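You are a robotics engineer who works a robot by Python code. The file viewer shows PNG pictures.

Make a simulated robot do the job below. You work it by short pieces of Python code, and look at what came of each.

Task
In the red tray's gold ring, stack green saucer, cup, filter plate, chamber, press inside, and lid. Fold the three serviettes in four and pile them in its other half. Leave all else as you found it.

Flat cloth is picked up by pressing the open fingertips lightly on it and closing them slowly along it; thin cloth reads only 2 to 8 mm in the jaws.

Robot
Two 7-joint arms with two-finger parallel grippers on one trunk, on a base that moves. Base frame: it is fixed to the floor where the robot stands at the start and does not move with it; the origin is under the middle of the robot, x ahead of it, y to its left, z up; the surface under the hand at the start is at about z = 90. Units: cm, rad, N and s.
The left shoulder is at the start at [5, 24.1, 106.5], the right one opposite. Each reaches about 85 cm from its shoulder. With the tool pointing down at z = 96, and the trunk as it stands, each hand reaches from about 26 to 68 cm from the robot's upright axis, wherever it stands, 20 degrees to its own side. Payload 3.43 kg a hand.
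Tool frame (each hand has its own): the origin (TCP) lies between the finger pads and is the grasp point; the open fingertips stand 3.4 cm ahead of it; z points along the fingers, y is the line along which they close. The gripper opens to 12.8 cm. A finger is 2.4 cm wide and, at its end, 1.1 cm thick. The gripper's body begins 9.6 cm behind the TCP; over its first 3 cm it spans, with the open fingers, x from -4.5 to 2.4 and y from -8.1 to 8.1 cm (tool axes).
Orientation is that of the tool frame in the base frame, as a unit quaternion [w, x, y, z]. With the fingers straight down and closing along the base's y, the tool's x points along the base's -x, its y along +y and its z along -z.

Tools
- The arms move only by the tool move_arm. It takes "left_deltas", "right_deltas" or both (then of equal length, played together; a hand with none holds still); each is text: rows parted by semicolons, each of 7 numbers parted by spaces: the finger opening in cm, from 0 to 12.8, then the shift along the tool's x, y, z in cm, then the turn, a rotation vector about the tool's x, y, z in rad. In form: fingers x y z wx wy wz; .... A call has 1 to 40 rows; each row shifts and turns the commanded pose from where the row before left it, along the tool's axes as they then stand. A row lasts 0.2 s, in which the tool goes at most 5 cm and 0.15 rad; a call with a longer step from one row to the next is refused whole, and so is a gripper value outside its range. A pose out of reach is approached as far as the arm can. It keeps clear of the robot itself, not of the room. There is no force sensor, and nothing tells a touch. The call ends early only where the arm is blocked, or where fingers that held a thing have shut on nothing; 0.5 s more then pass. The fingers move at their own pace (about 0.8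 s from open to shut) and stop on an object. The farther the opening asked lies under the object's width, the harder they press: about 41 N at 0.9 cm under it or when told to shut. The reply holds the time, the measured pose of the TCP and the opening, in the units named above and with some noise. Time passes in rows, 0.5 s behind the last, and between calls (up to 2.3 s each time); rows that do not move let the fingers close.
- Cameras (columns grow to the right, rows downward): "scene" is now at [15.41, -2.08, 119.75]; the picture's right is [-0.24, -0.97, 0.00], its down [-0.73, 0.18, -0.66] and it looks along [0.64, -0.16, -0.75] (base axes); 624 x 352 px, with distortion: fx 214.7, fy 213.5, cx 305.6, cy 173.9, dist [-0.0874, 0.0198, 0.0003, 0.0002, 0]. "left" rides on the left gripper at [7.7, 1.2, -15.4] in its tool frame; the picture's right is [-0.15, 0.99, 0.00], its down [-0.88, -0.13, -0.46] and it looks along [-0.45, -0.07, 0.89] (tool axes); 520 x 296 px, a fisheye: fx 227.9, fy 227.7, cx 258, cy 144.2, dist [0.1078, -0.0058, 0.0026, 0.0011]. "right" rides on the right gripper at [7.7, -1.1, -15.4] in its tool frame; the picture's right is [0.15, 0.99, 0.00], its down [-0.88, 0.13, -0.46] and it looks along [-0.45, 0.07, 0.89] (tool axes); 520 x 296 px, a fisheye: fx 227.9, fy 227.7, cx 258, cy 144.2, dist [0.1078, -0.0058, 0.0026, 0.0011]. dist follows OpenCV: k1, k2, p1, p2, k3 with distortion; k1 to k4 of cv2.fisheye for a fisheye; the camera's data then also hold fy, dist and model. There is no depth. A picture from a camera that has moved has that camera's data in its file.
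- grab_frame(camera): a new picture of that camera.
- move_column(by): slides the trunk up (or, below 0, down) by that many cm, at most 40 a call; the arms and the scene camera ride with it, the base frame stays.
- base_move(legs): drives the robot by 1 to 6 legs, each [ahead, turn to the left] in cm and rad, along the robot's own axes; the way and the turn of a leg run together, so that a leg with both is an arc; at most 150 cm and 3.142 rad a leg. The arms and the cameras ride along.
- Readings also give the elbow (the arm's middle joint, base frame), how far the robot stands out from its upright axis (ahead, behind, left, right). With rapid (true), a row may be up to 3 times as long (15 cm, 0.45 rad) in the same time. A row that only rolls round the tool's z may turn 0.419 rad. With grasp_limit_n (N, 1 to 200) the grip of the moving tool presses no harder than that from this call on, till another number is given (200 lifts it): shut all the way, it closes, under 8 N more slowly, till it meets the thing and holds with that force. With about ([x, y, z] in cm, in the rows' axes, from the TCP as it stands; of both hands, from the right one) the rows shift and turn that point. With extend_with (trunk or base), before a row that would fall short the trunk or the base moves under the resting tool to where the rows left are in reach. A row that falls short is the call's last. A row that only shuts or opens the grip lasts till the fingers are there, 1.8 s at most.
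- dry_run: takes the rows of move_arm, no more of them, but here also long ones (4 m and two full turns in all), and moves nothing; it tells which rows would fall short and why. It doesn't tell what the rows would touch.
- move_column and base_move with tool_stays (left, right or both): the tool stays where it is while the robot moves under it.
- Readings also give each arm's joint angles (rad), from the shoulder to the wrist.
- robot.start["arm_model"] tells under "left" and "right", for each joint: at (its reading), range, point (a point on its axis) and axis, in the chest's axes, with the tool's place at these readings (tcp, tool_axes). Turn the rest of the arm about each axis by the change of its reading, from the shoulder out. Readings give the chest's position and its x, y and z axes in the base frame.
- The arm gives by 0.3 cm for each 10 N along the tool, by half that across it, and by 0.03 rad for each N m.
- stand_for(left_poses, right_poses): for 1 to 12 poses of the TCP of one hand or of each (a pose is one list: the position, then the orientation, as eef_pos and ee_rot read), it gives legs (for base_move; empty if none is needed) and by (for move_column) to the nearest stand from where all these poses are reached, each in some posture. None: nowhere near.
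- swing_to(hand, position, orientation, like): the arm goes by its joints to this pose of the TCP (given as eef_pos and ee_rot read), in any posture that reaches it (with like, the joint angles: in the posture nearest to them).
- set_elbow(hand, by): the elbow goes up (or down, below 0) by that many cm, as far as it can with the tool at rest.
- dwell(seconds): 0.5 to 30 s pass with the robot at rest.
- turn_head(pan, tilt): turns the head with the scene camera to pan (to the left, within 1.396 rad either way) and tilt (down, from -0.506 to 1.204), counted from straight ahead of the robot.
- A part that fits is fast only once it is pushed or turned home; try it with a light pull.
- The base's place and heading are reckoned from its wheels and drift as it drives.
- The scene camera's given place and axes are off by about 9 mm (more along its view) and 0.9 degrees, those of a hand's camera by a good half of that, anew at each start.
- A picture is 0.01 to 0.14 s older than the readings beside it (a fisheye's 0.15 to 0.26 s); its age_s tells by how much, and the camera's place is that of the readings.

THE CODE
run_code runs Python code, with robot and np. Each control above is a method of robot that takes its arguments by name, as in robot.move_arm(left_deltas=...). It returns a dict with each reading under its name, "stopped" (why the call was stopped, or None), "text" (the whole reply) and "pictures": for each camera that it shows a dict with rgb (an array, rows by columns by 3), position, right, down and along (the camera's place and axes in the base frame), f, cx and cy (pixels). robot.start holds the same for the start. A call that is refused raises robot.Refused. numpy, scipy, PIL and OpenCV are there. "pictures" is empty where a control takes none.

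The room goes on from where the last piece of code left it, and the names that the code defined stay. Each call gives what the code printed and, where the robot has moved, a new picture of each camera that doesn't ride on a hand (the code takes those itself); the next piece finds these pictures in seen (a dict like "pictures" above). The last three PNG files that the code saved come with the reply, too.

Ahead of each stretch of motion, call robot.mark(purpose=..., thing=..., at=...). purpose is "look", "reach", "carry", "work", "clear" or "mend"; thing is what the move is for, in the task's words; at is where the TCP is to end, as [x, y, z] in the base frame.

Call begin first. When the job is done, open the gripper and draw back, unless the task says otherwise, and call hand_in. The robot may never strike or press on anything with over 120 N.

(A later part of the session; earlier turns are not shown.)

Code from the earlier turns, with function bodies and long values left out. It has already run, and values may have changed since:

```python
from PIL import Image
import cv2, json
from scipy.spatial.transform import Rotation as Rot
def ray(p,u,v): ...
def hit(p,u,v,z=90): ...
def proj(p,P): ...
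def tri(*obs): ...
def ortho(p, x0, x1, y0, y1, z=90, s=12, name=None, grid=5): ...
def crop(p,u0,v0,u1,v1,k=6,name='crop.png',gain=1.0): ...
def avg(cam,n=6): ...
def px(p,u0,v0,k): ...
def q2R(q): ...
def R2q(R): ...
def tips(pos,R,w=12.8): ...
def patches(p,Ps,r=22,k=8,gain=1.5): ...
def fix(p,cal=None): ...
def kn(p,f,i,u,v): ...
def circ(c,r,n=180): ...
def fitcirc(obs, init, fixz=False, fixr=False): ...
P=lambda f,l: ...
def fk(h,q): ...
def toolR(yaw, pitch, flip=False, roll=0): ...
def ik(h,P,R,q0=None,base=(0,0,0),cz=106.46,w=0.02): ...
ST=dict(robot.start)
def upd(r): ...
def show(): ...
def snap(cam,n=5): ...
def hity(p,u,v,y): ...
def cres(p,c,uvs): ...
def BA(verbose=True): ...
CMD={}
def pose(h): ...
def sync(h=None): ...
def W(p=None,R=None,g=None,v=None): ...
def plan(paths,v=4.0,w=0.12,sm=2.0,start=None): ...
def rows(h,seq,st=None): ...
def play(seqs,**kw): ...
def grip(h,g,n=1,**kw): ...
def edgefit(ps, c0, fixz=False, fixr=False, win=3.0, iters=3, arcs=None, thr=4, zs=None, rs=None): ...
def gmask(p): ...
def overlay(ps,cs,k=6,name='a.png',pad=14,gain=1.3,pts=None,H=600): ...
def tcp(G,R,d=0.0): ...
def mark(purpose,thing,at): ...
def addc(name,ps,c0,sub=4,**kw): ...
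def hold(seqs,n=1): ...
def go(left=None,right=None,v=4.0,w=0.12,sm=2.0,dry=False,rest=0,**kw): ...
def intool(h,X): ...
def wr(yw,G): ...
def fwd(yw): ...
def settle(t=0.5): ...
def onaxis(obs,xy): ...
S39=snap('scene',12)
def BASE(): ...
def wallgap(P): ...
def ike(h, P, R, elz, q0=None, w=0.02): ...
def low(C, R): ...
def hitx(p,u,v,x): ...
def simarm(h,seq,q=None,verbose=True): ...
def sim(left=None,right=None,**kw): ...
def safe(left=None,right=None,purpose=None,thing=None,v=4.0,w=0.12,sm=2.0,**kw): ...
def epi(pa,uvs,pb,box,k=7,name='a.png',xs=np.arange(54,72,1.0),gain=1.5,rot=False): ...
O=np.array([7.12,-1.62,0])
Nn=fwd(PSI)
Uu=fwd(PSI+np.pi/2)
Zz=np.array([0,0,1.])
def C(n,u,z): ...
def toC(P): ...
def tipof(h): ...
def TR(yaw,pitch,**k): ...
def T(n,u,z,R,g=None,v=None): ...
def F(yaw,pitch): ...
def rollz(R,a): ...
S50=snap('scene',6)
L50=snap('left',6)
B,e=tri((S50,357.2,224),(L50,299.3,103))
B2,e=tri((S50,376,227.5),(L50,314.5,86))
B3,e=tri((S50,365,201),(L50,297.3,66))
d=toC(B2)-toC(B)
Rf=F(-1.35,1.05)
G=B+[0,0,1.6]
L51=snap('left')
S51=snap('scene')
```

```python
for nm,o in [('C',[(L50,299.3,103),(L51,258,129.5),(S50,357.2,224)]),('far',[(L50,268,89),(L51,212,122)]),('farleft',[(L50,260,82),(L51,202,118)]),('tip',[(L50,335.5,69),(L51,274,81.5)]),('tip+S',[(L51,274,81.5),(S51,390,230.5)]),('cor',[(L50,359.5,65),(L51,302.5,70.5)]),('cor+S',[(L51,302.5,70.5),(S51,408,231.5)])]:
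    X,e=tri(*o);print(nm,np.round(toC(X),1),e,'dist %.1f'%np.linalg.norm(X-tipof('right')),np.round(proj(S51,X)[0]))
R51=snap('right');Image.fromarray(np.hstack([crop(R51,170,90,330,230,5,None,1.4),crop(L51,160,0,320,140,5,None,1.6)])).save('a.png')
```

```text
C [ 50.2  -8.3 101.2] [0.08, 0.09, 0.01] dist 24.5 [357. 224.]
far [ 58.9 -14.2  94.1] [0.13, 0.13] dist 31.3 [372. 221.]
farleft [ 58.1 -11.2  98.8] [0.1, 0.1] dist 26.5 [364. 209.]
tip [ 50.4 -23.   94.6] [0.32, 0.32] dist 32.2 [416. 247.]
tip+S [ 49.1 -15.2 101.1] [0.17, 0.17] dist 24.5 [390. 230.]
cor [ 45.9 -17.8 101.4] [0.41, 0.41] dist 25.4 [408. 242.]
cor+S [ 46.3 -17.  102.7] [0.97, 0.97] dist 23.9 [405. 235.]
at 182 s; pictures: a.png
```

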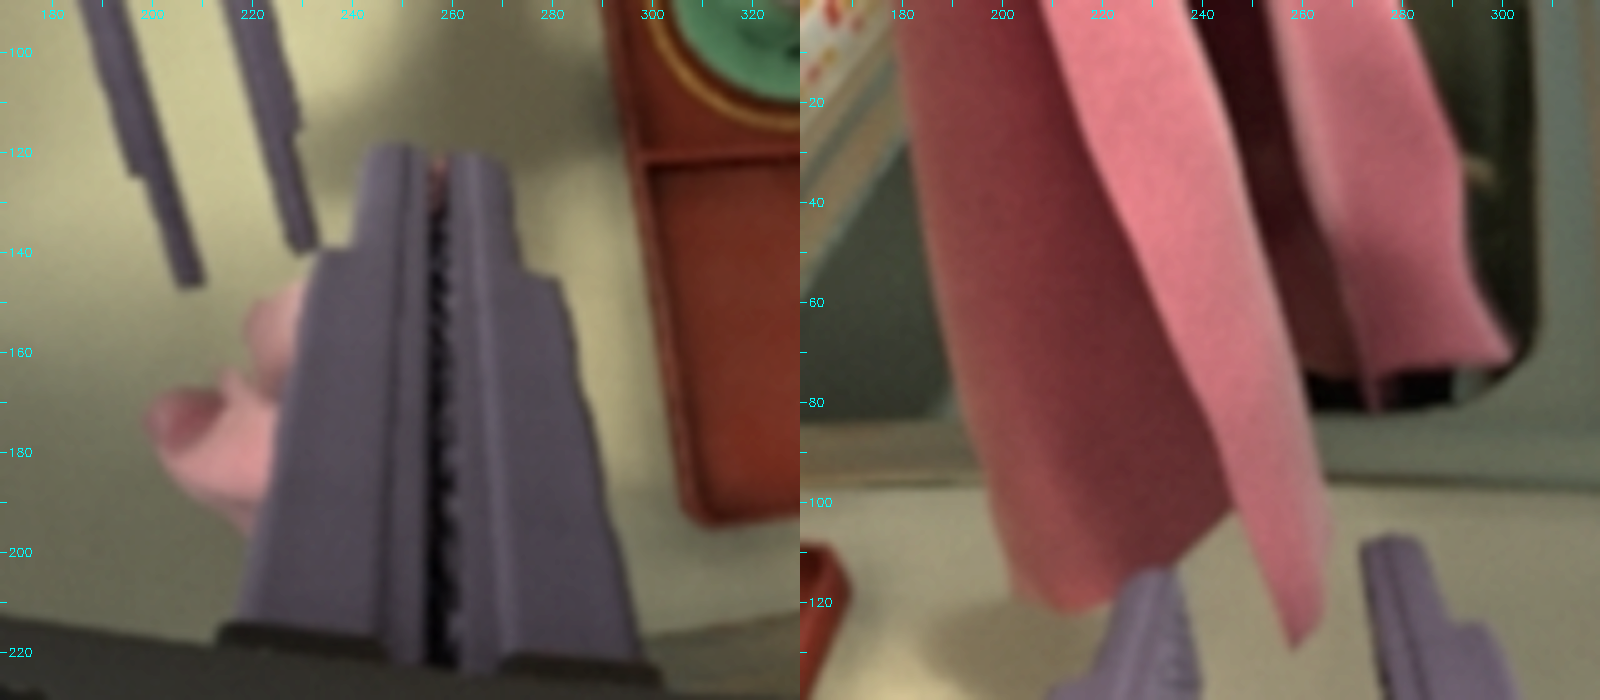

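```python
Pg=tcp(G+[0,0,0.3],Rf,2.3)
mark('mend','pink serviette',Pg)
go(left=[W(Pg,v=1.3)])
grip('left',0,grasp_limit_n=25)
print('tips apart',np.linalg.norm(tipof('left')-tipof('right')))
L52=snap('left')
if ST['left_width']>0.08:
    RL5=F(-1.45,0.15);RR5=F(1.45,1.0)
    ok=safe(left=[T(51,0,108,F(-1.4,0.6)),T(53,9,120,RL5)],right=[T(53.5,-13,123,F(1.4,0.9)),T(53,-12.5,120,RR5)],purpose='work',thing='pink serviette',v=3)
    settle(1.5)
    S53=snap('scene',6);L53=snap('left');R53=snap('right')
    crop(S53,220,60,440,270,5,'a.png',1.4);Image.fromarray(np.hstack([crop(p,120,0,400,220,3,None,1.5) for p in (L53,R53)])).save('b.png')
```

```text
left n 5 at [ 55.64 -15.61 103.77] err [-0.03  0.01  0.08] rot err 0.008 w 3.15 elbow [44.1, 33.2, 116.9]
left n 1 at [ 55.66 -15.61 103.74] err [-0.01  0.01  0.05] rot err 0.007 w 0.19 elbow [44.1, 33.2, 116.9]
tips apart 23.327721797998297
left maxerr 0.00 gap min 15.4 end 25.5 elbow [ 42.  24. 135.] q [ 2.13  0.25 -1.63  0.92 -1.07  1.85 -0.68] margins [0.83 0.66 0.94 0.77 1.57 0.16 2.32]
right maxerr 0.02 gap min 97.7 end 102.2 elbow [ 24. -51. 130.] q [ 2.17  0.88 -1.98  1.4  -0.35  1.17 -1.11] margins [0.61 1.08 0.52 1.12 2.41 0.66 1.9 ]
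11 rows: every row is in reach
left n 11 at [ 60.89   0.74 123.32] err [ 0.04  0.01 -0.04] rot err 0.005 w 0.19 elbow [41.9, 24.0, 134.5]
right n 11 at [ 57.24 -23.71 121.81] err [-0.01  0.15 -0.03] rot err 0.007 w 0.19 elbow [23.6, -51.1, 129.6]
at 190 s; pictures: scene, a.png, b.png
```

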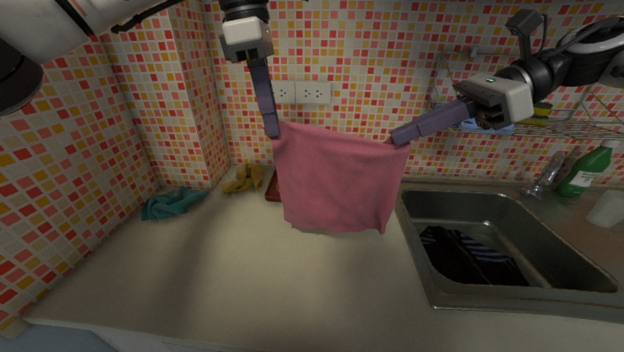

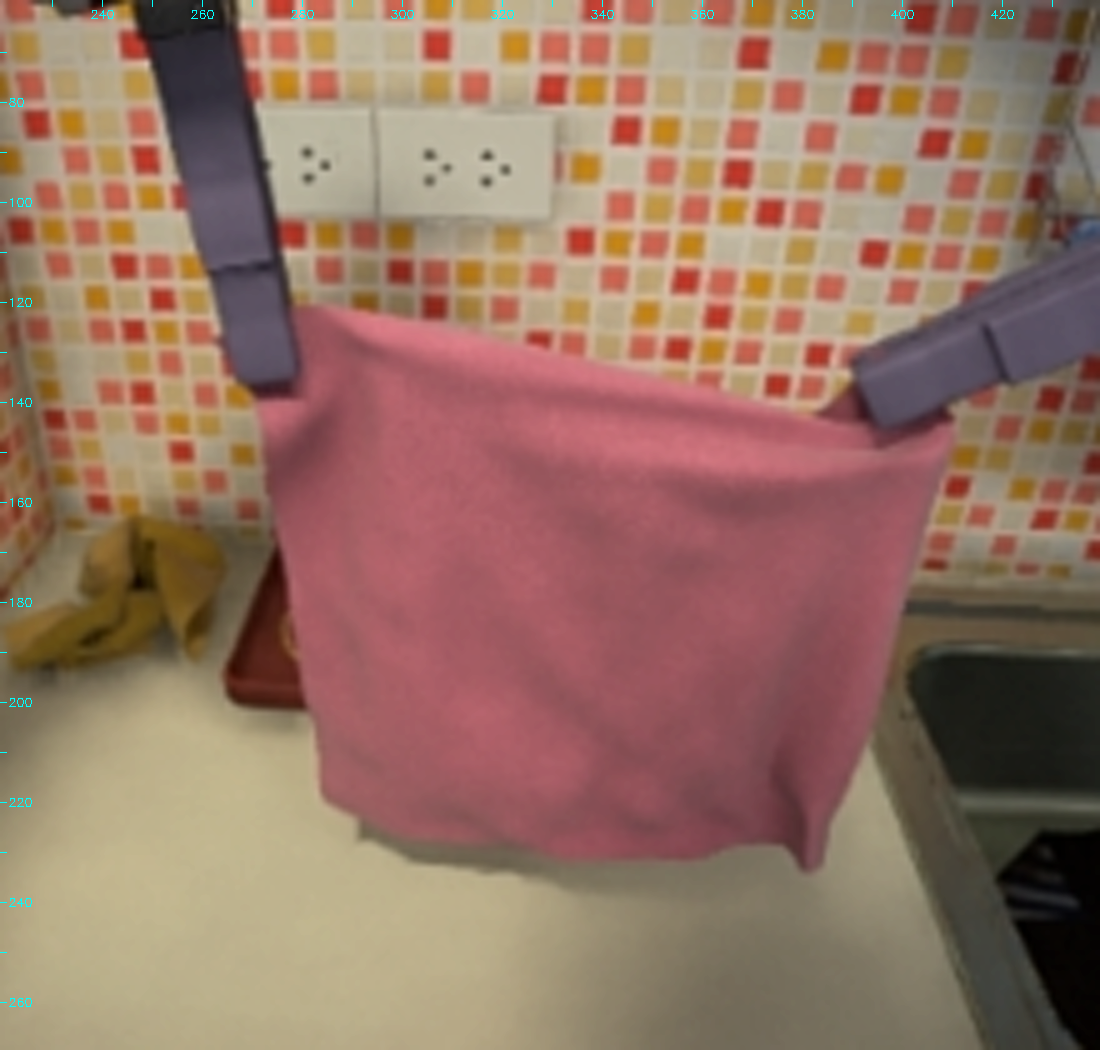

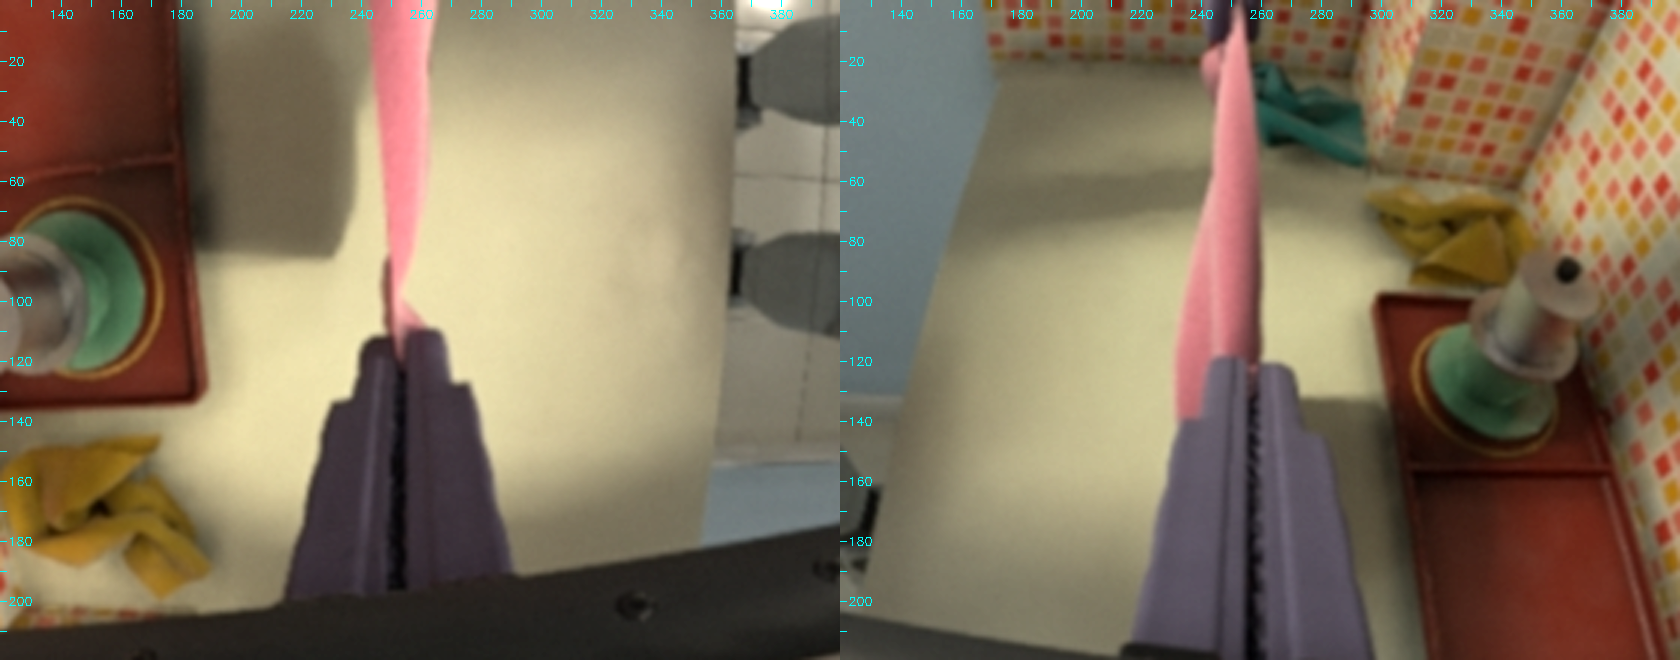

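```python
def hitn(p,u,v,n):
    o,d=ray(p,u,v);t=(n-(o-O)@Nn)/(d@Nn);return toC(o+t*d)
s=px(S53,220,60,5)
for uv in [(300,308),(258,400),(322,793),(450,842),(600,860),(750,845),(812,870),(952,420),(820,412),(600,362)]: print(uv,np.round(hitn(*s(*uv),53),1))
def vplane(p,n,u0,u1,z0,z1,s_=20,name=None):
    us=np.arange(u1,u0,-1/s_);zs=np.arange(z1,z0,-1/s_);Zg,Ug=np.meshgrid(zs,us,indexing='ij')
    Pw=O+n*Nn+Ug.reshape(-1,1)*Uu+Zg.reshape(-1,1)*Zz
    uv=proj(p,Pw).reshape(*Zg.shape,2).astype(np.float32);im=np.clip(cv2.remap(p['rgb'],uv[...,0],uv[...,1],cv2.INTER_CUBIC)*1.4,0,255).astype(np.uint8)
    return grid(im,z1,z0,u1,u0,s_,name)
def grid(im,a1,a0,b1,b0,s_,name,g=5):
    im=np.ascontiguousarray(im);ov=im.copy()
    A=np.arange(np.ceil(a0/g)*g,a1,g);Bv=np.arange(np.ceil(b0/g)*g,b1,g)
    for x in A: r=int(round((a1-x)*s_));cv2.line(ov,(0,r),(im.shape[1],r),(255,255,255),1)
    for y in Bv: c=int(round((b1-y)*s_));cv2.line(ov,(c,0),(c,im.shape[0]),(255,255,255),1)
    im=cv2.addWeighted(im,.75,ov,.25,0)
    for x in A: cv2.putText(im,f'{x:.0f}',(2,int(round((a1-x)*s_))-2),0,.45,(0,255,255),1)
    for y in Bv: cv2.putText(im,f'{y:.0f}',(int(round((b1-y)*s_))+2,12),0,.45,(0,255,255),1)
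    if name: Image.fromarray(im).save(name)
    return im
def top(p,n0,n1,u0,u1,z=90.3,s_=20,name=None,gain=1.4):
    ns=np.arange(n1,n0,-1/s_);us=np.arange(u1,u0,-1/s_);Ng,Ug=np.meshgrid(ns,us,indexing='ij')
    Pw=O+Ng.reshape(-1,1)*Nn+Ug.reshape(-1,1)*Uu+z*Zz
    uv=proj(p,Pw).reshape(*Ng.shape,2).astype(np.float32);im=np.clip(cv2.remap(p['rgb'],uv[...,0],uv[...,1],cv2.INTER_CUBIC)*gain,0,255).astype(np.uint8)
    return grid(im,n1,n0,u1,u0,s_,name)
vplane(S53,53,-20,17,88,127,24,'a.png')
top(S39,25,95,-30,58,90.3,14,'b.png');
```

```text
(300, 308) [ 53.    7.8 122.3]
(258, 400) [ 53.    9.6 118.7]
(322, 793) [53.   8.2 98.8]
(450, 842) [53.   2.1 96.1]
(600, 860) [53.  -5.1 95.5]
(750, 845) [ 53.  -12.   97.1]
(812, 870) [ 53.  -15.3  95.6]
(952, 420) [ 53.  -15.8 119.1]
(820, 412) [ 53.  -11.  119.1]
(600, 362) [ 53.   -2.9 120.7]
at 190 s; pictures: a.png, b.png
```

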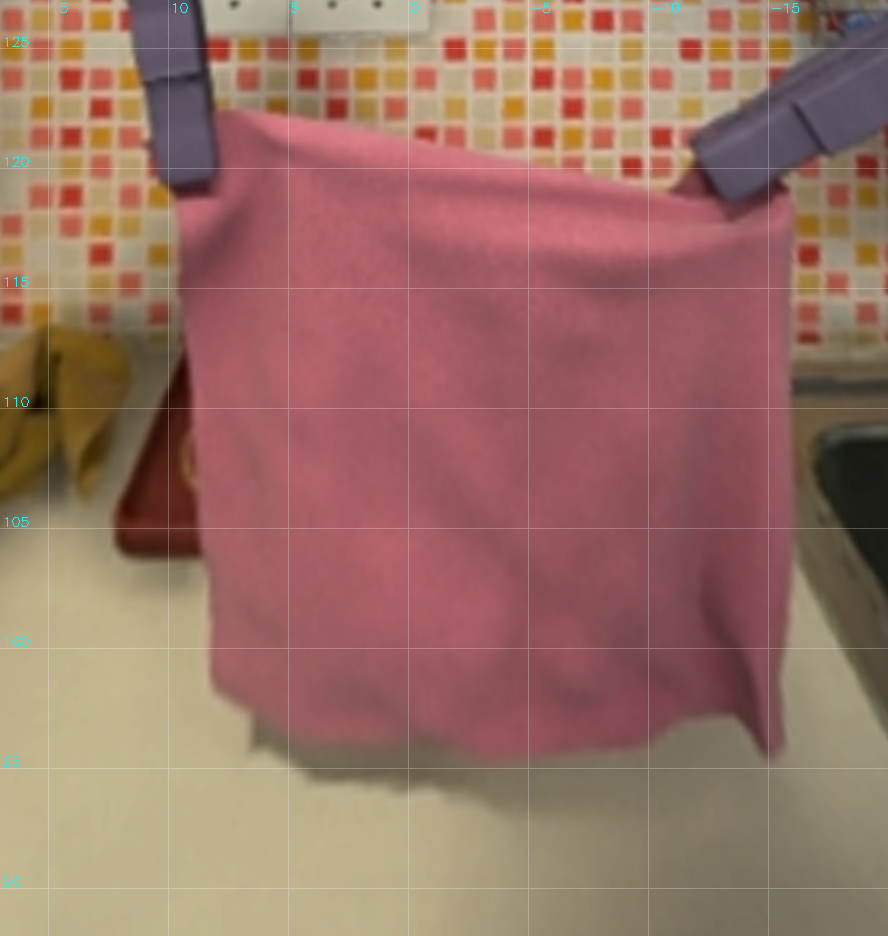

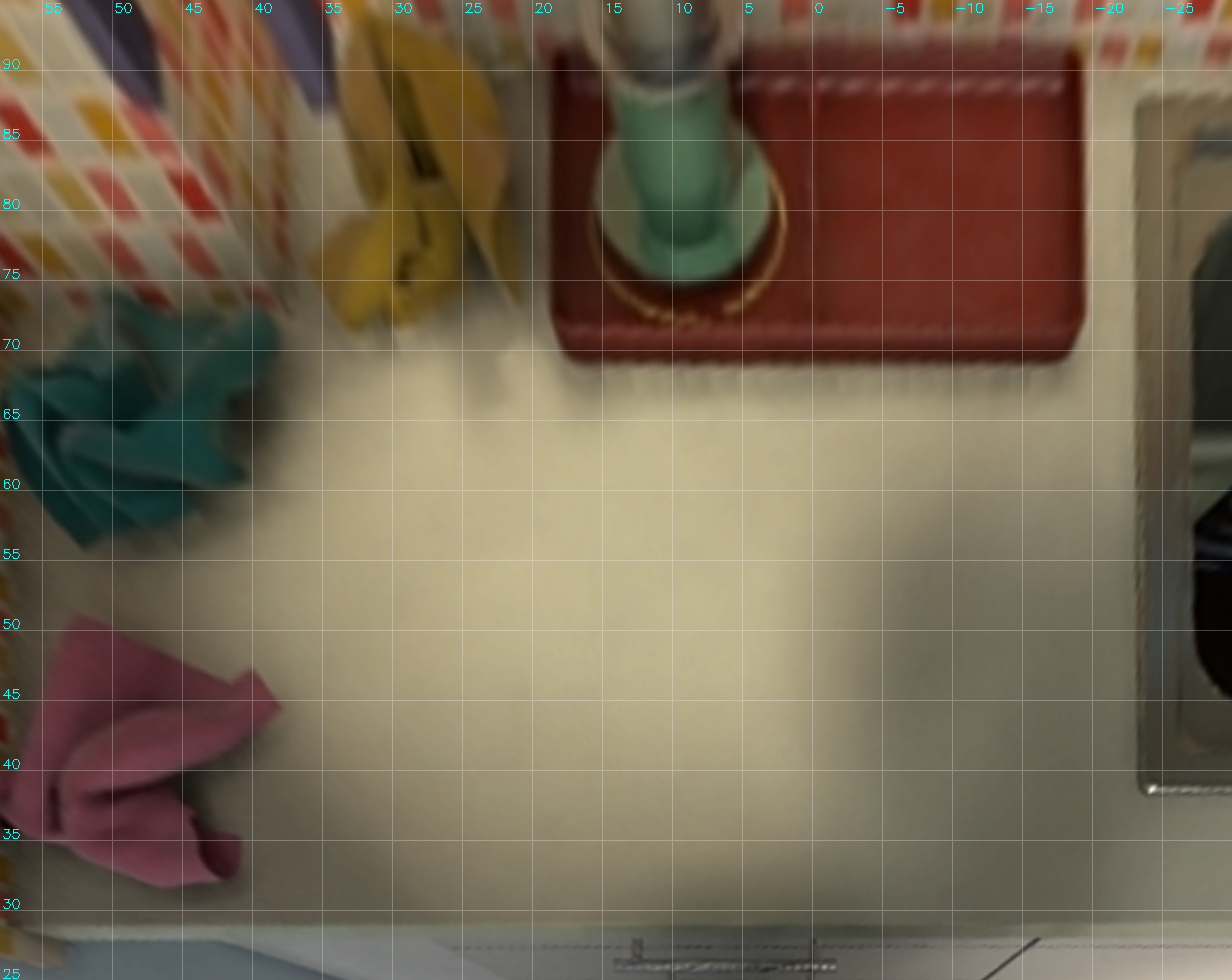

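```python
uL,uR=9.6,-12.5
def both(pts,RLs=None,RRs=None):
    Lp=[];Rp=[]
    for i,a in enumerate(pts):
        n,z=a[:2];v=a[2] if len(a)>2 else None
        Lp.append(T(n,uL,z,RLs[i] if RLs else RL5,None,v));Rp.append(T(n,uR,z+dzR,RRs[i] if RRs else RR5,None,v))
    return dict(left=Lp,right=Rp)
dzR=0.7
pa=both([(64,118,2.5),(61,114,1.5),(50,105,2),(36,95,2)])
ok=safe(**pa,purpose='work',thing='pink serviette')
if ok:
    upd(robot.turn_head(pan=0.0,tilt=0.85));settle(0.5)
    S54=snap('scene',6);L54=snap('left');R54=snap('right')
    crop(S54,200,110,420,270,6,'a.png',1.4);top(S54,30,70,-22,16,90.3,24,'b.png')
```

```text
left maxerr 2.82 gap min 14.2 end 14.2 elbow [ 42.  35. 111.] q [ 1.26  0.64 -1.11  2.15 -1.64  1.78 -0.01] margins [0.85 0.32 0.91 0.16 1.07 0.06 1.89]
right maxerr 0.01 gap min 93.7 end 109.8 elbow [ 12. -57. 120.] q [ 1.9   1.39 -2.23  2.19 -0.71  0.64 -1.3 ] margins [0.82 0.93 0.34 0.32 2.15 0.6  1.71]
NOT MOVED: model
at 190 s; pictures: none, as the robot has not moved
```

```python
def lean(R,b): return Rot.from_rotvec(-b*Uu).as_matrix()@R
pa=both([(63,118,2.5),(60,114,1.5),(49.5,105,2),(36,95.5,2)],[lean(RL5,b) for b in (.3,.3,.25,.15)],[lean(RR5,b) for b in (.2,.2,.15,.05)])
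ok=safe(**pa,purpose='work',thing='pink serviette')
if ok:
    upd(robot.turn_head(pan=0.0,tilt=0.85));settle(0.5)
    S54=snap('scene',6);L54=snap('left');R54=snap('right')
    crop(S54,200,110,420,270,6,'a.png',1.4);top(S54,30,70,-22,16,90.3,24,'b.png')
```

```text
left maxerr 0.01 gap min 12.5 end 12.5 elbow [ 41.  37. 127.] q [ 1.96  0.71 -1.84  2.29 -1.53  1.22  0.1 ] margins [0.84 0.66 0.72 0.22 1.34 0.18 2.23]
right maxerr 0.01 gap min 98.2 end 110.0 elbow [ 11. -57. 119.] q [ 1.91  1.42 -2.23  2.22 -0.74  0.62 -1.31] margins [0.82 1.11 0.34 0.29 2.12 0.83 1.61]
25 rows: every row is in reach
left n 25 at [43.6   3.5  98.89] err [ 0.01 -0.16  0.08] rot err 0.005 w 0.19 elbow [40.7, 37.1, 127.5]
right n 25 at [ 40.33 -21.46  97.98] err [ 0.01  0.11 -0.04] rot err 0.004 w 0.19 elbow [11.1, -57.2, 119.0]
at 197 s; pictures: scene, a.png, b.png
```

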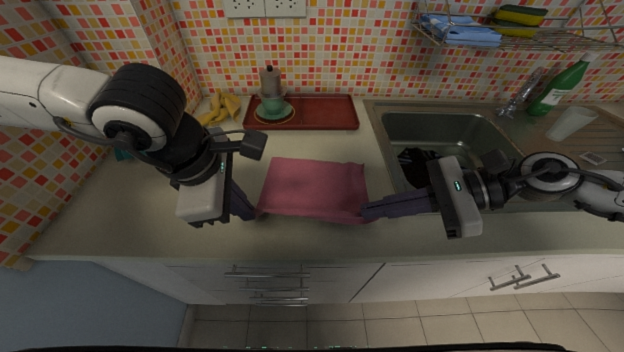

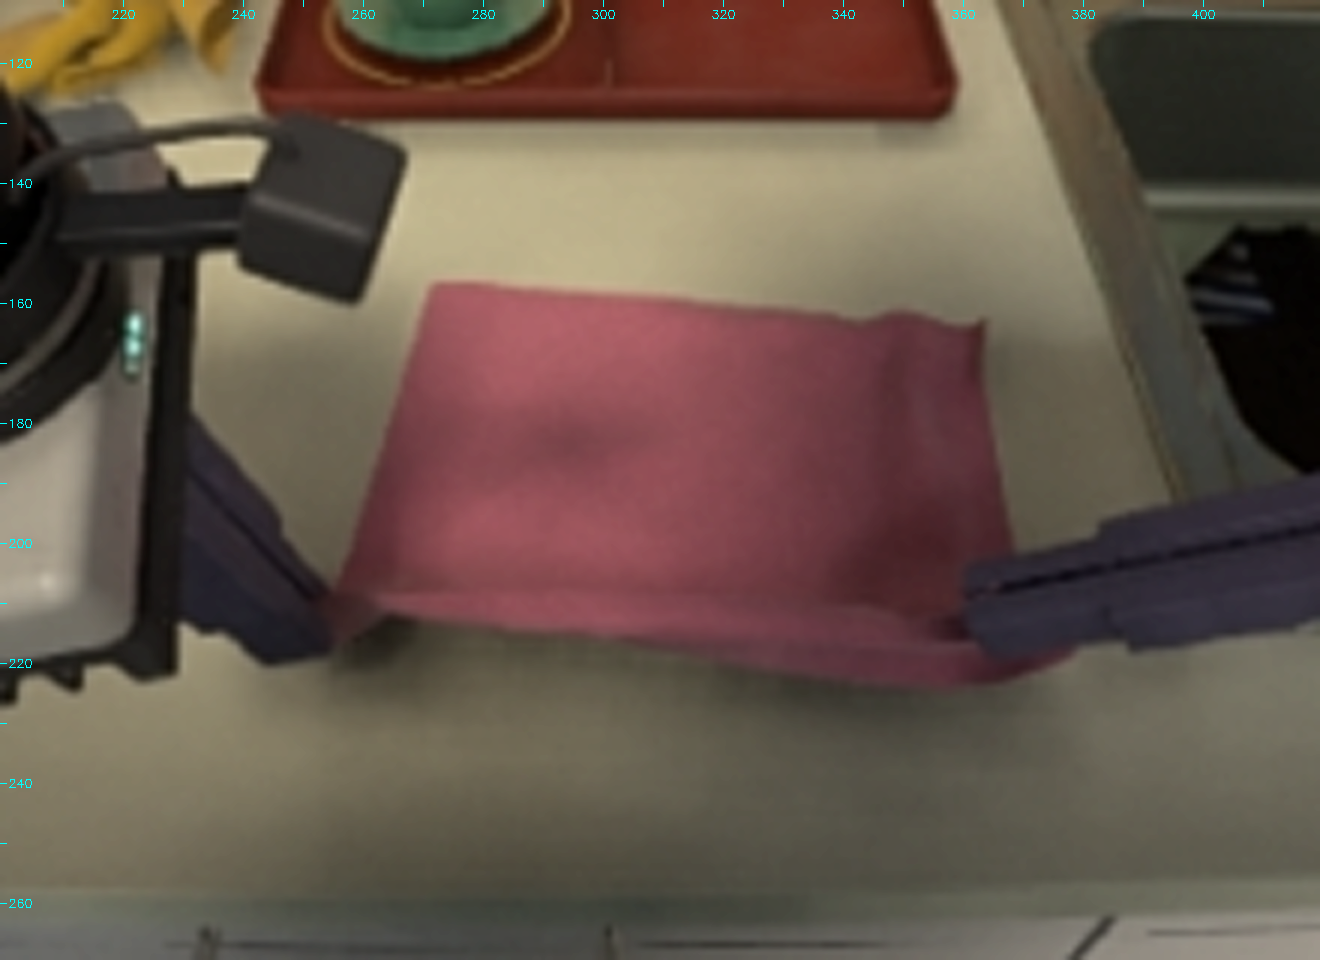

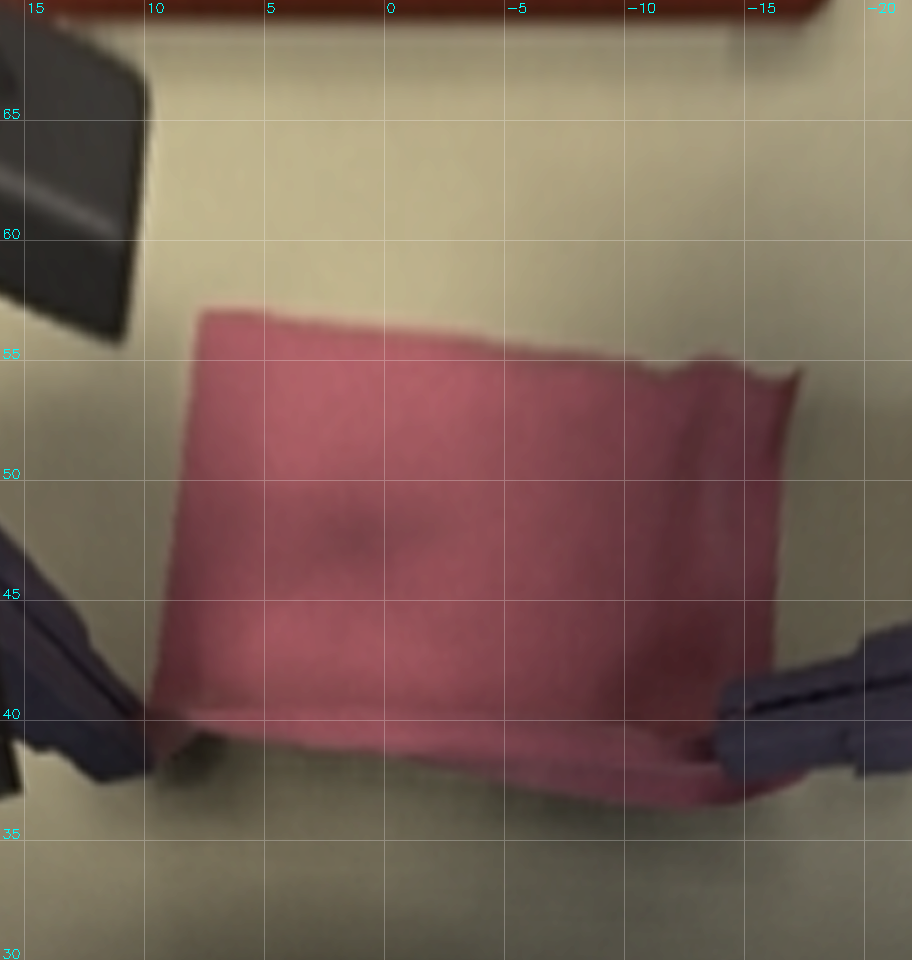

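```python
def yawed(R,a): return Rot.from_rotvec([0,0,a]).as_matrix()@R
Lp=[T(42,8.9,99,lean(RL5,.05),None,2),T(50,7.8,97.5,yawed(lean(RL5,-.1),-.08),None,2),T(55.0,7.1,92.0,yawed(lean(RL5,-.2),-.11),None,1.3)]
Rp=[T(41,-13.2,99.5,lean(RR5,0),None,2),T(48.2,-14.3,98,yawed(lean(RR5,-.1),-.08),None,2),T(52.7,-14.9,92.8,yawed(lean(RR5,-.2),-.11),None,1.3)]
ok=safe(left=Lp,right=Rp,purpose='work',thing='pink serviette',rest=2)
if ok:
    S55=snap('scene',6);L55=snap('left');R55=snap('right')
    crop(S55,230,120,410,240,8,'a.png',1.4);Image.fromarray(np.hstack([top(p,38,64,-22,14,90.6,16) for p in (S55,L55,R55)])).save('b.png')
    Image.fromarray(np.hstack([crop(p,150,0,370,200,4,None,1.5) for p in (L55,R55)])).save('c.png')
```

```text
left maxerr 0.02 gap min 12.6 end 27.6 elbow [ 46.  21. 121.] q [ 1.67  0.18 -1.8   0.88 -1.14  1.54 -0.88] margins [1.   0.58 0.72 0.24 1.36 0.47 2.12]
right maxerr 0.02 gap min 103.6 end 103.6 elbow [ 25. -53. 119.] q [ 1.62  0.94 -2.    1.44 -0.37  0.9  -1.38] margins [1.11 1.15 0.44 0.3  2.11 1.11 1.62]
16 rows: every row is in reach
left n 18 at [63.19 -1.66 95.28] err [-0.1  -0.07 -0.03] rot err 0.005 w 0.19 elbow [46.3, 21.3, 120.8]
right n 18 at [ 56.69 -26.06  94.6 ] err [-0.01  0.13 -0.07] rot err 0.007 w 0.19 elbow [25.0, -52.7, 118.2]
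at 201 s; pictures: scene, a.png, b.png, c.png
```

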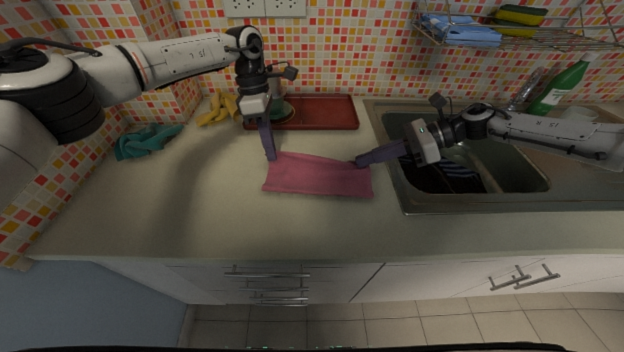

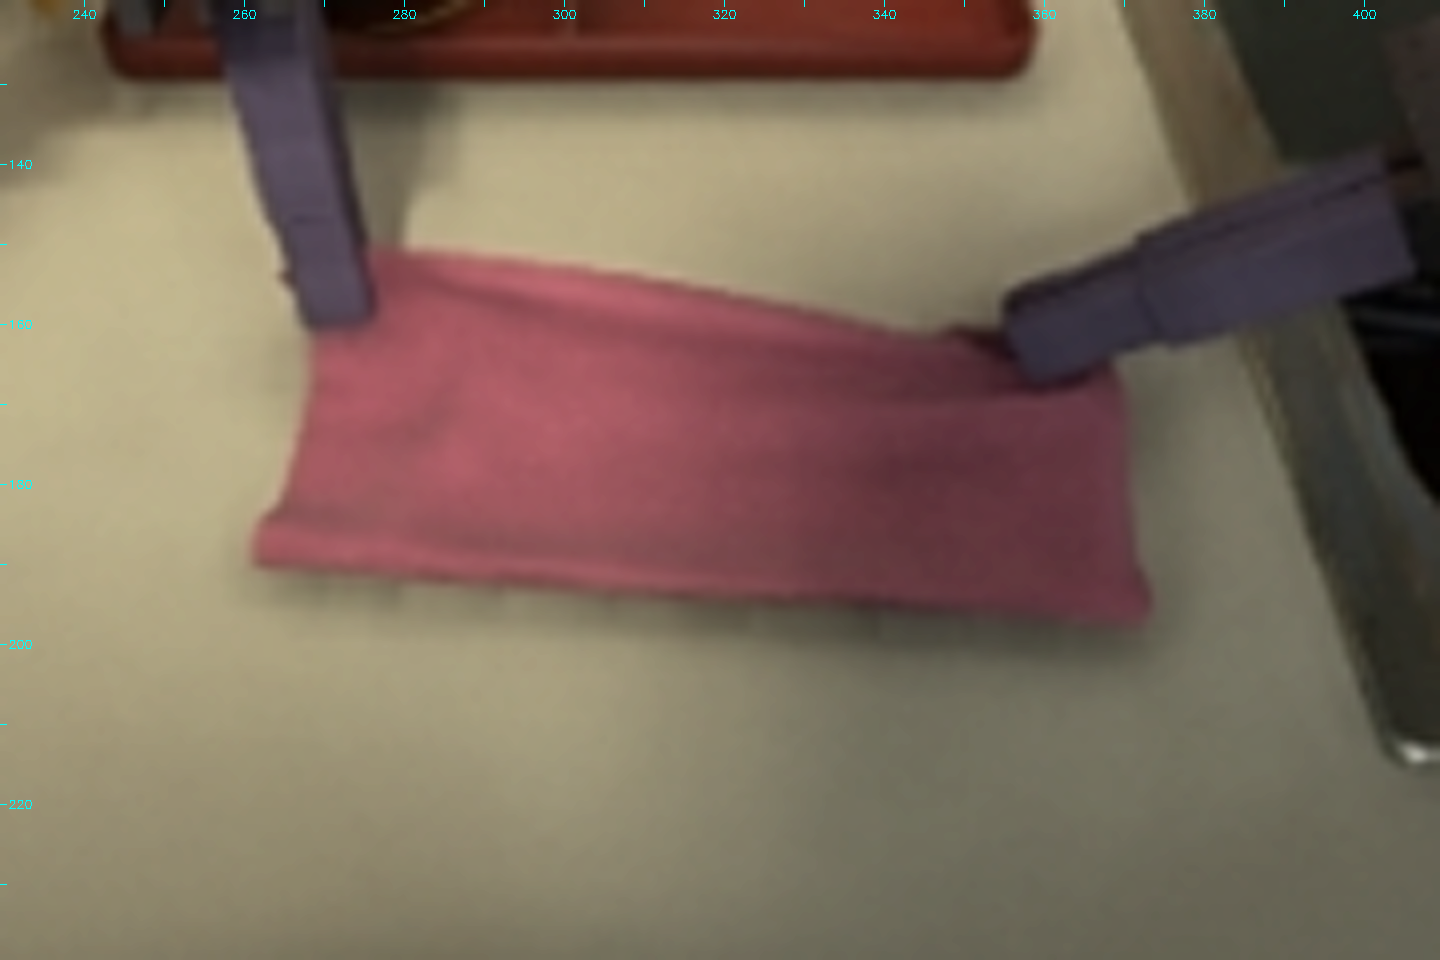

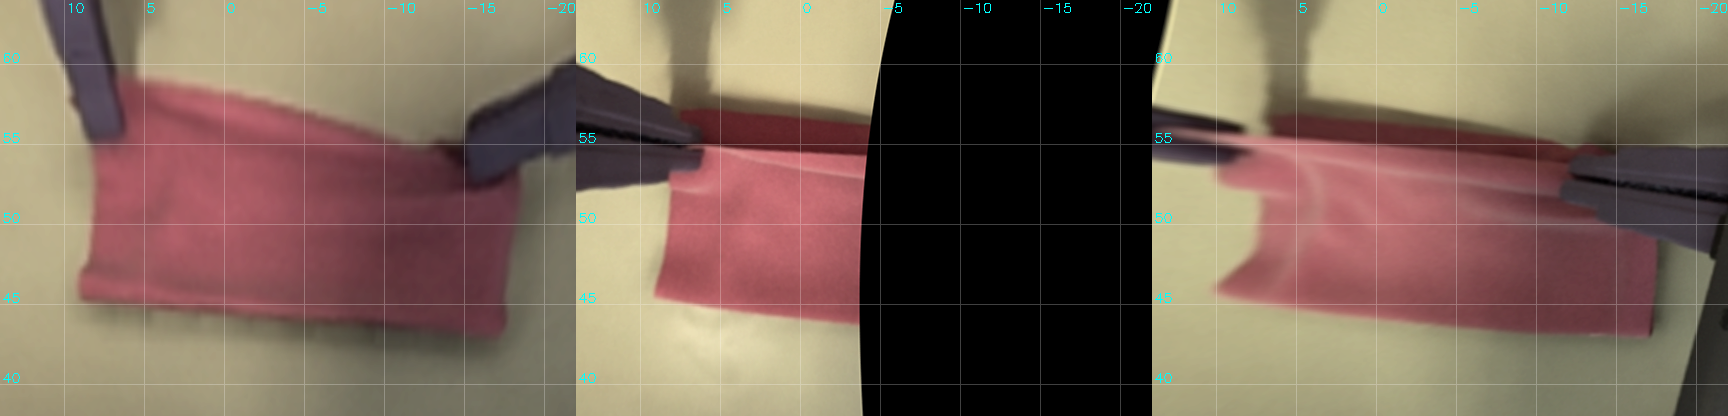

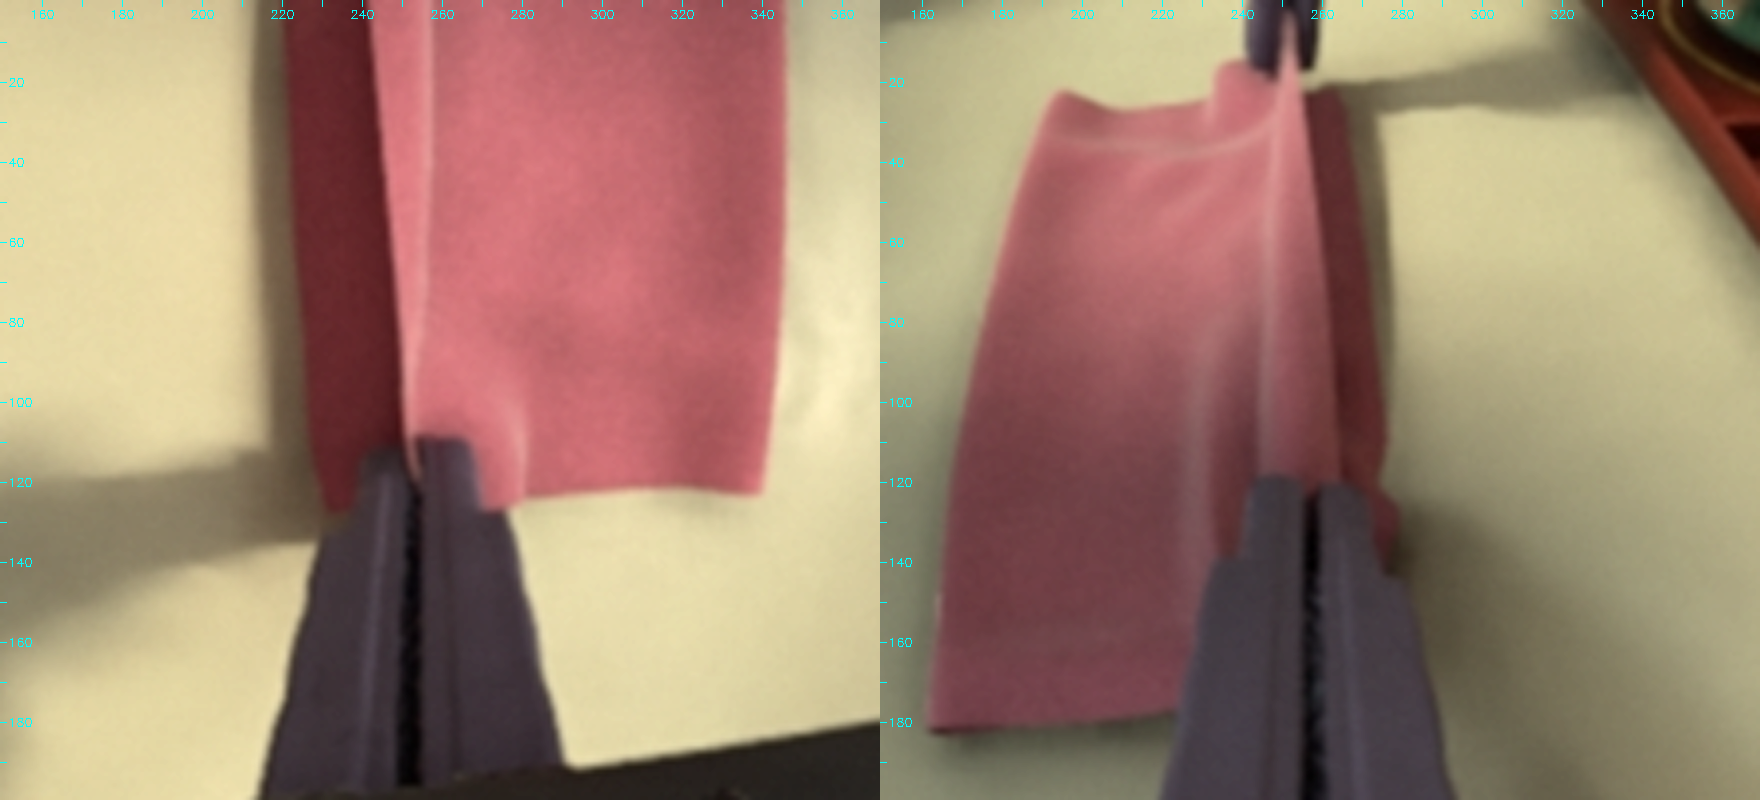

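```python
pl0,Rl0,_=CMD['left'];pr0,Rr0,_=CMD['right']
mark('clear','pink serviette',pl0+[0,0,8])
go(left=[W(pl0-0.3*Zz,v=0.4)],right=[W(pr0-0.5*Nn-0.5*Zz,v=0.4)],sm=1)
grip(['left','right'],2.2)
go(left=[W(pl0+1.2*Nn+3*Zz,v=1.2),W(pl0+1*Uu-2*Nn+8*Zz,v=2.5)],right=[W(pr0+0.8*Nn-1.5*Uu+2.5*Zz,v=1.2),W(pr0-2*Nn-3*Uu+8*Zz,v=2.5)]);settle(0.5)
def views(tag,box=(38,64,-22,14),z=90.6):
    S,L,R=snap('scene',6),snap('left',4),snap('right',4)
    n0,n1,u0,u1=box;uv=proj(S,[C(n,u,90) for n in(n0,n1) for u in(u0,u1)]);a0,b0=np.maximum(uv.min(0)-5,0).astype(int);a1,b1=np.minimum(uv.max(0)+5,[624,352]).astype(int)
    crop(S,a0,b0,a1,b1,int(min(10,1400/(a1-a0))),'a.png',1.4)
    Image.fromarray(np.hstack([top(p,*box,z,min(24,int(600/(u1-u0)))) for p in (S,L,R)])).save('b.png')
    Image.fromarray(np.hstack([crop(p,140,0,380,210,4,None,1.4) for p in (L,R)])).save('c.png')
    return S,L,R
S56,L56,R56=views(56)
```

```text
left n 3 at [63.19 -1.72 95.04] err [-0.1  -0.13  0.03] rot err 0.005 w 0.19 elbow [46.3, 21.2, 120.7]
right n 3 at [ 56.2  -25.98  94.07] err [-0.    0.14 -0.1 ] rot err 0.006 w 0.19 elbow [24.7, -52.9, 118.0]
left n 1 at [63.22 -1.52 95.03] err [-0.07  0.07  0.02] rot err 0.005 w 2.17 elbow [46.3, 21.4, 120.7]
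right n 1 at [ 56.17 -26.19  94.08] err [-0.03 -0.07 -0.09] rot err 0.005 w 2.17 elbow [24.6, -52.9, 118.2]
left n 8 at [ 61.43  -0.29 103.31] err [-0.01  0.04  0.  ] rot err 0.005 w 2.17 elbow [45.6, 23.9, 125.0]
right n 8 at [ 54.23 -28.9  102.68] err [-0.08 -0.    0.01] rot err 0.005 w 2.17 elbow [20.9, -54.7, 121.5]
at 205 s; pictures: scene, a.png, b.png, c.png
```

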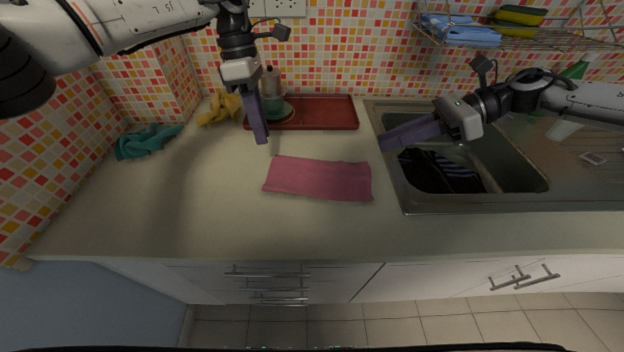

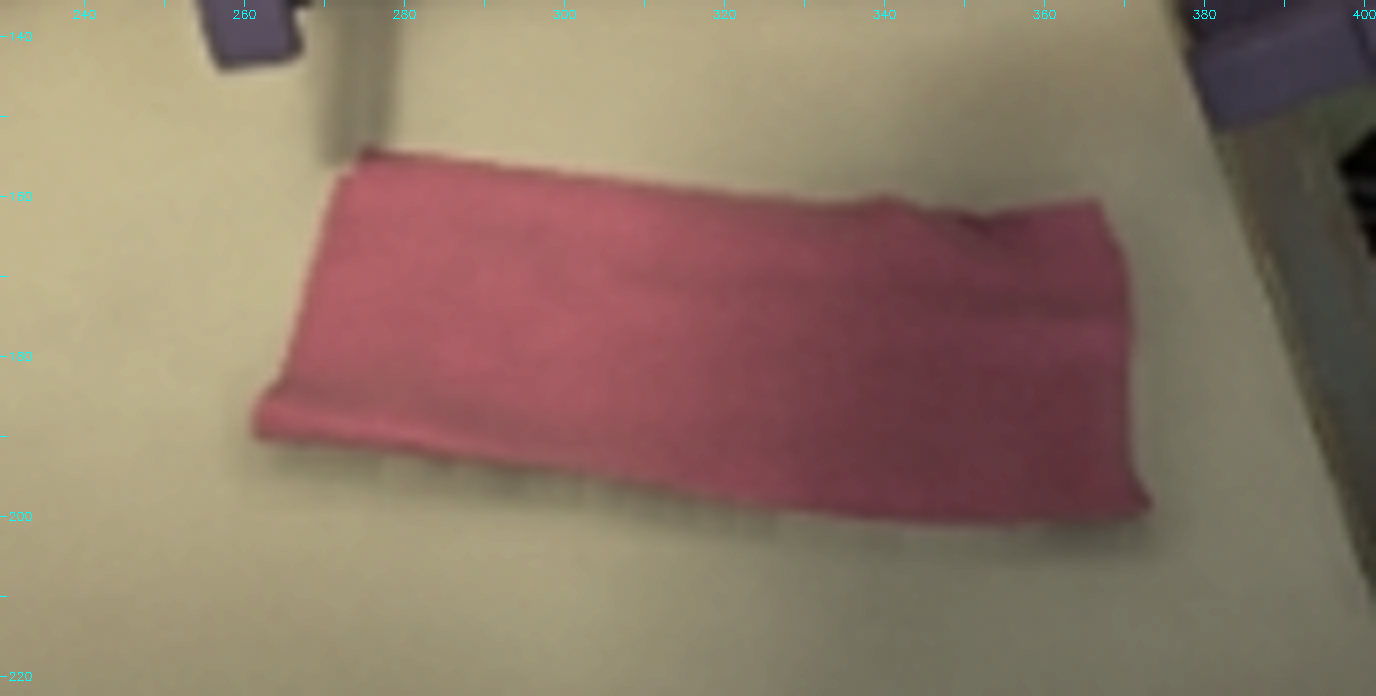

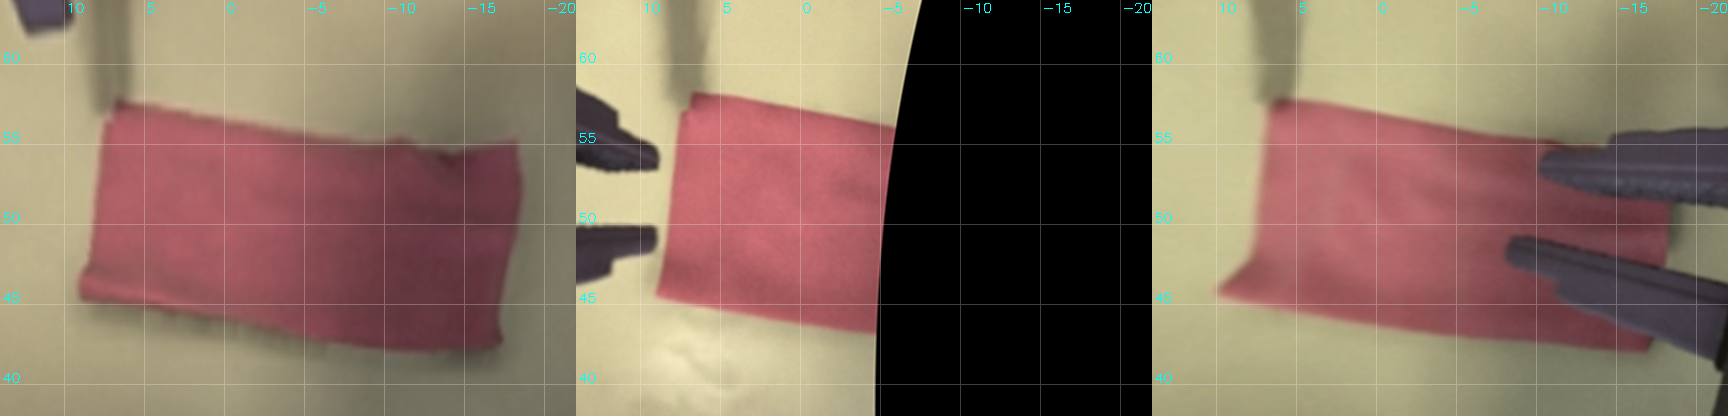

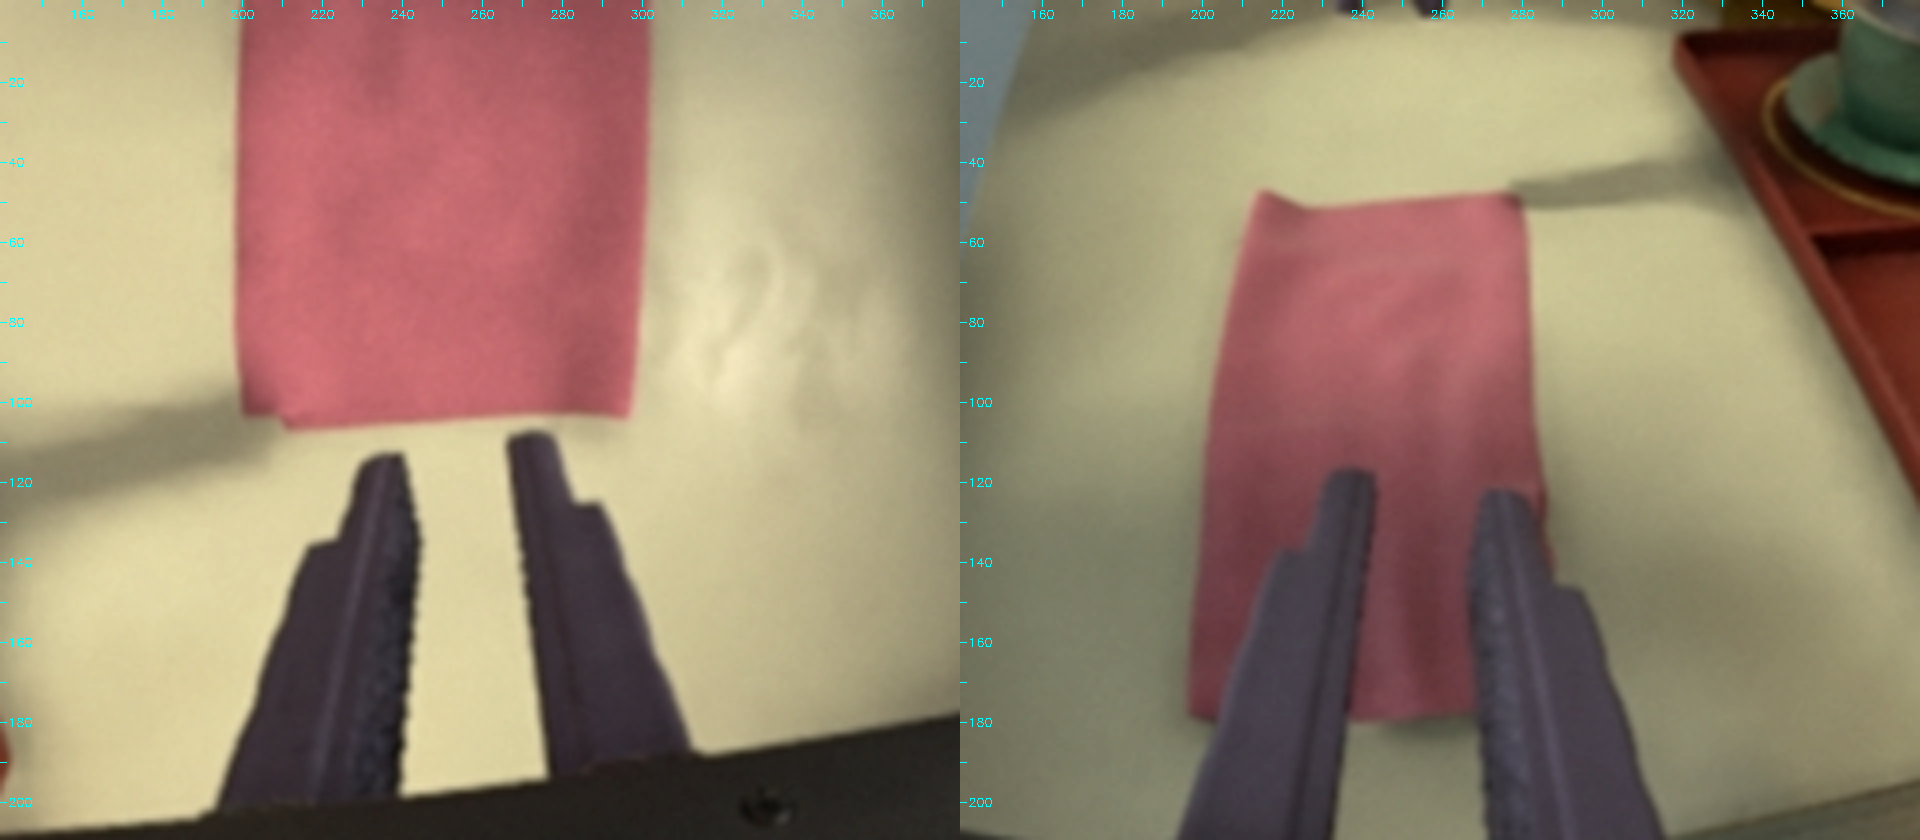

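```python
def RX(yaw,a,b=0.0):
    # closing line along the (yawed) u axis; a>0: fingers point to the left, b>0: fingers point away from the robot
    return yawed(lean(Rot.from_rotvec(a*Nn).as_matrix()@TR(0,0),b),yaw)
print(RX(0,0.5)[:,2]@Uu)
ay=-0.107;dL=np.array([-np.sin(ay),np.cos(ay)])
eL=np.array([51.35,8.05]);c0=eL-1.0*dL
Rp_=RX(ay,-0.06)
Lp=[T(57,17,105,TR(0.9,0.2),4),T(63,28,105,TR(0.35,0.45))]
Rp=[T(51,-8,100,RX(ay,0.45),3.2),T(*c0,95,Rp_)]
ok=safe(left=Lp,right=Rp,purpose='reach',thing='pink serviette',w=0.14)
if ok:
    settle(0.5);S57,L57,R57=views(57);crop(L57,0,0,520,296,3,'a.png',1.3)
```

```text
0.479425538604203
left maxerr 0.03 gap min 13.0 end 13.0 elbow [ 41.  37. 128.] q [ 1.98  0.69 -1.85  1.46 -1.66  1.39 -2.03] margins [0.99 0.66 0.72 0.98 1.2  0.32 0.97]
right maxerr 0.00 gap min 70.9 end 70.9 elbow [ 39. -21. 126.] q [ 1.85 -0.23 -1.99  0.88 -1.07  1.46 -2.03] margins [1.04 0.18 0.58 0.84 1.77 0.55 0.83]
20 rows: every row is in reach
left n 20 at [ 71.77  17.39 107.91] err [-0.08 -0.01 -0.15] rot err 0.002 w 3.99 elbow [40.8, 36.7, 127.8]
right n 20 at [58.9  -1.33 98.24] err [ 0.   -0.05 -0.15] rot err 0.005 w 3.19 elbow [38.5, -21.3, 125.9]
at 210 s; pictures: scene, b.png, c.png, a.png
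```

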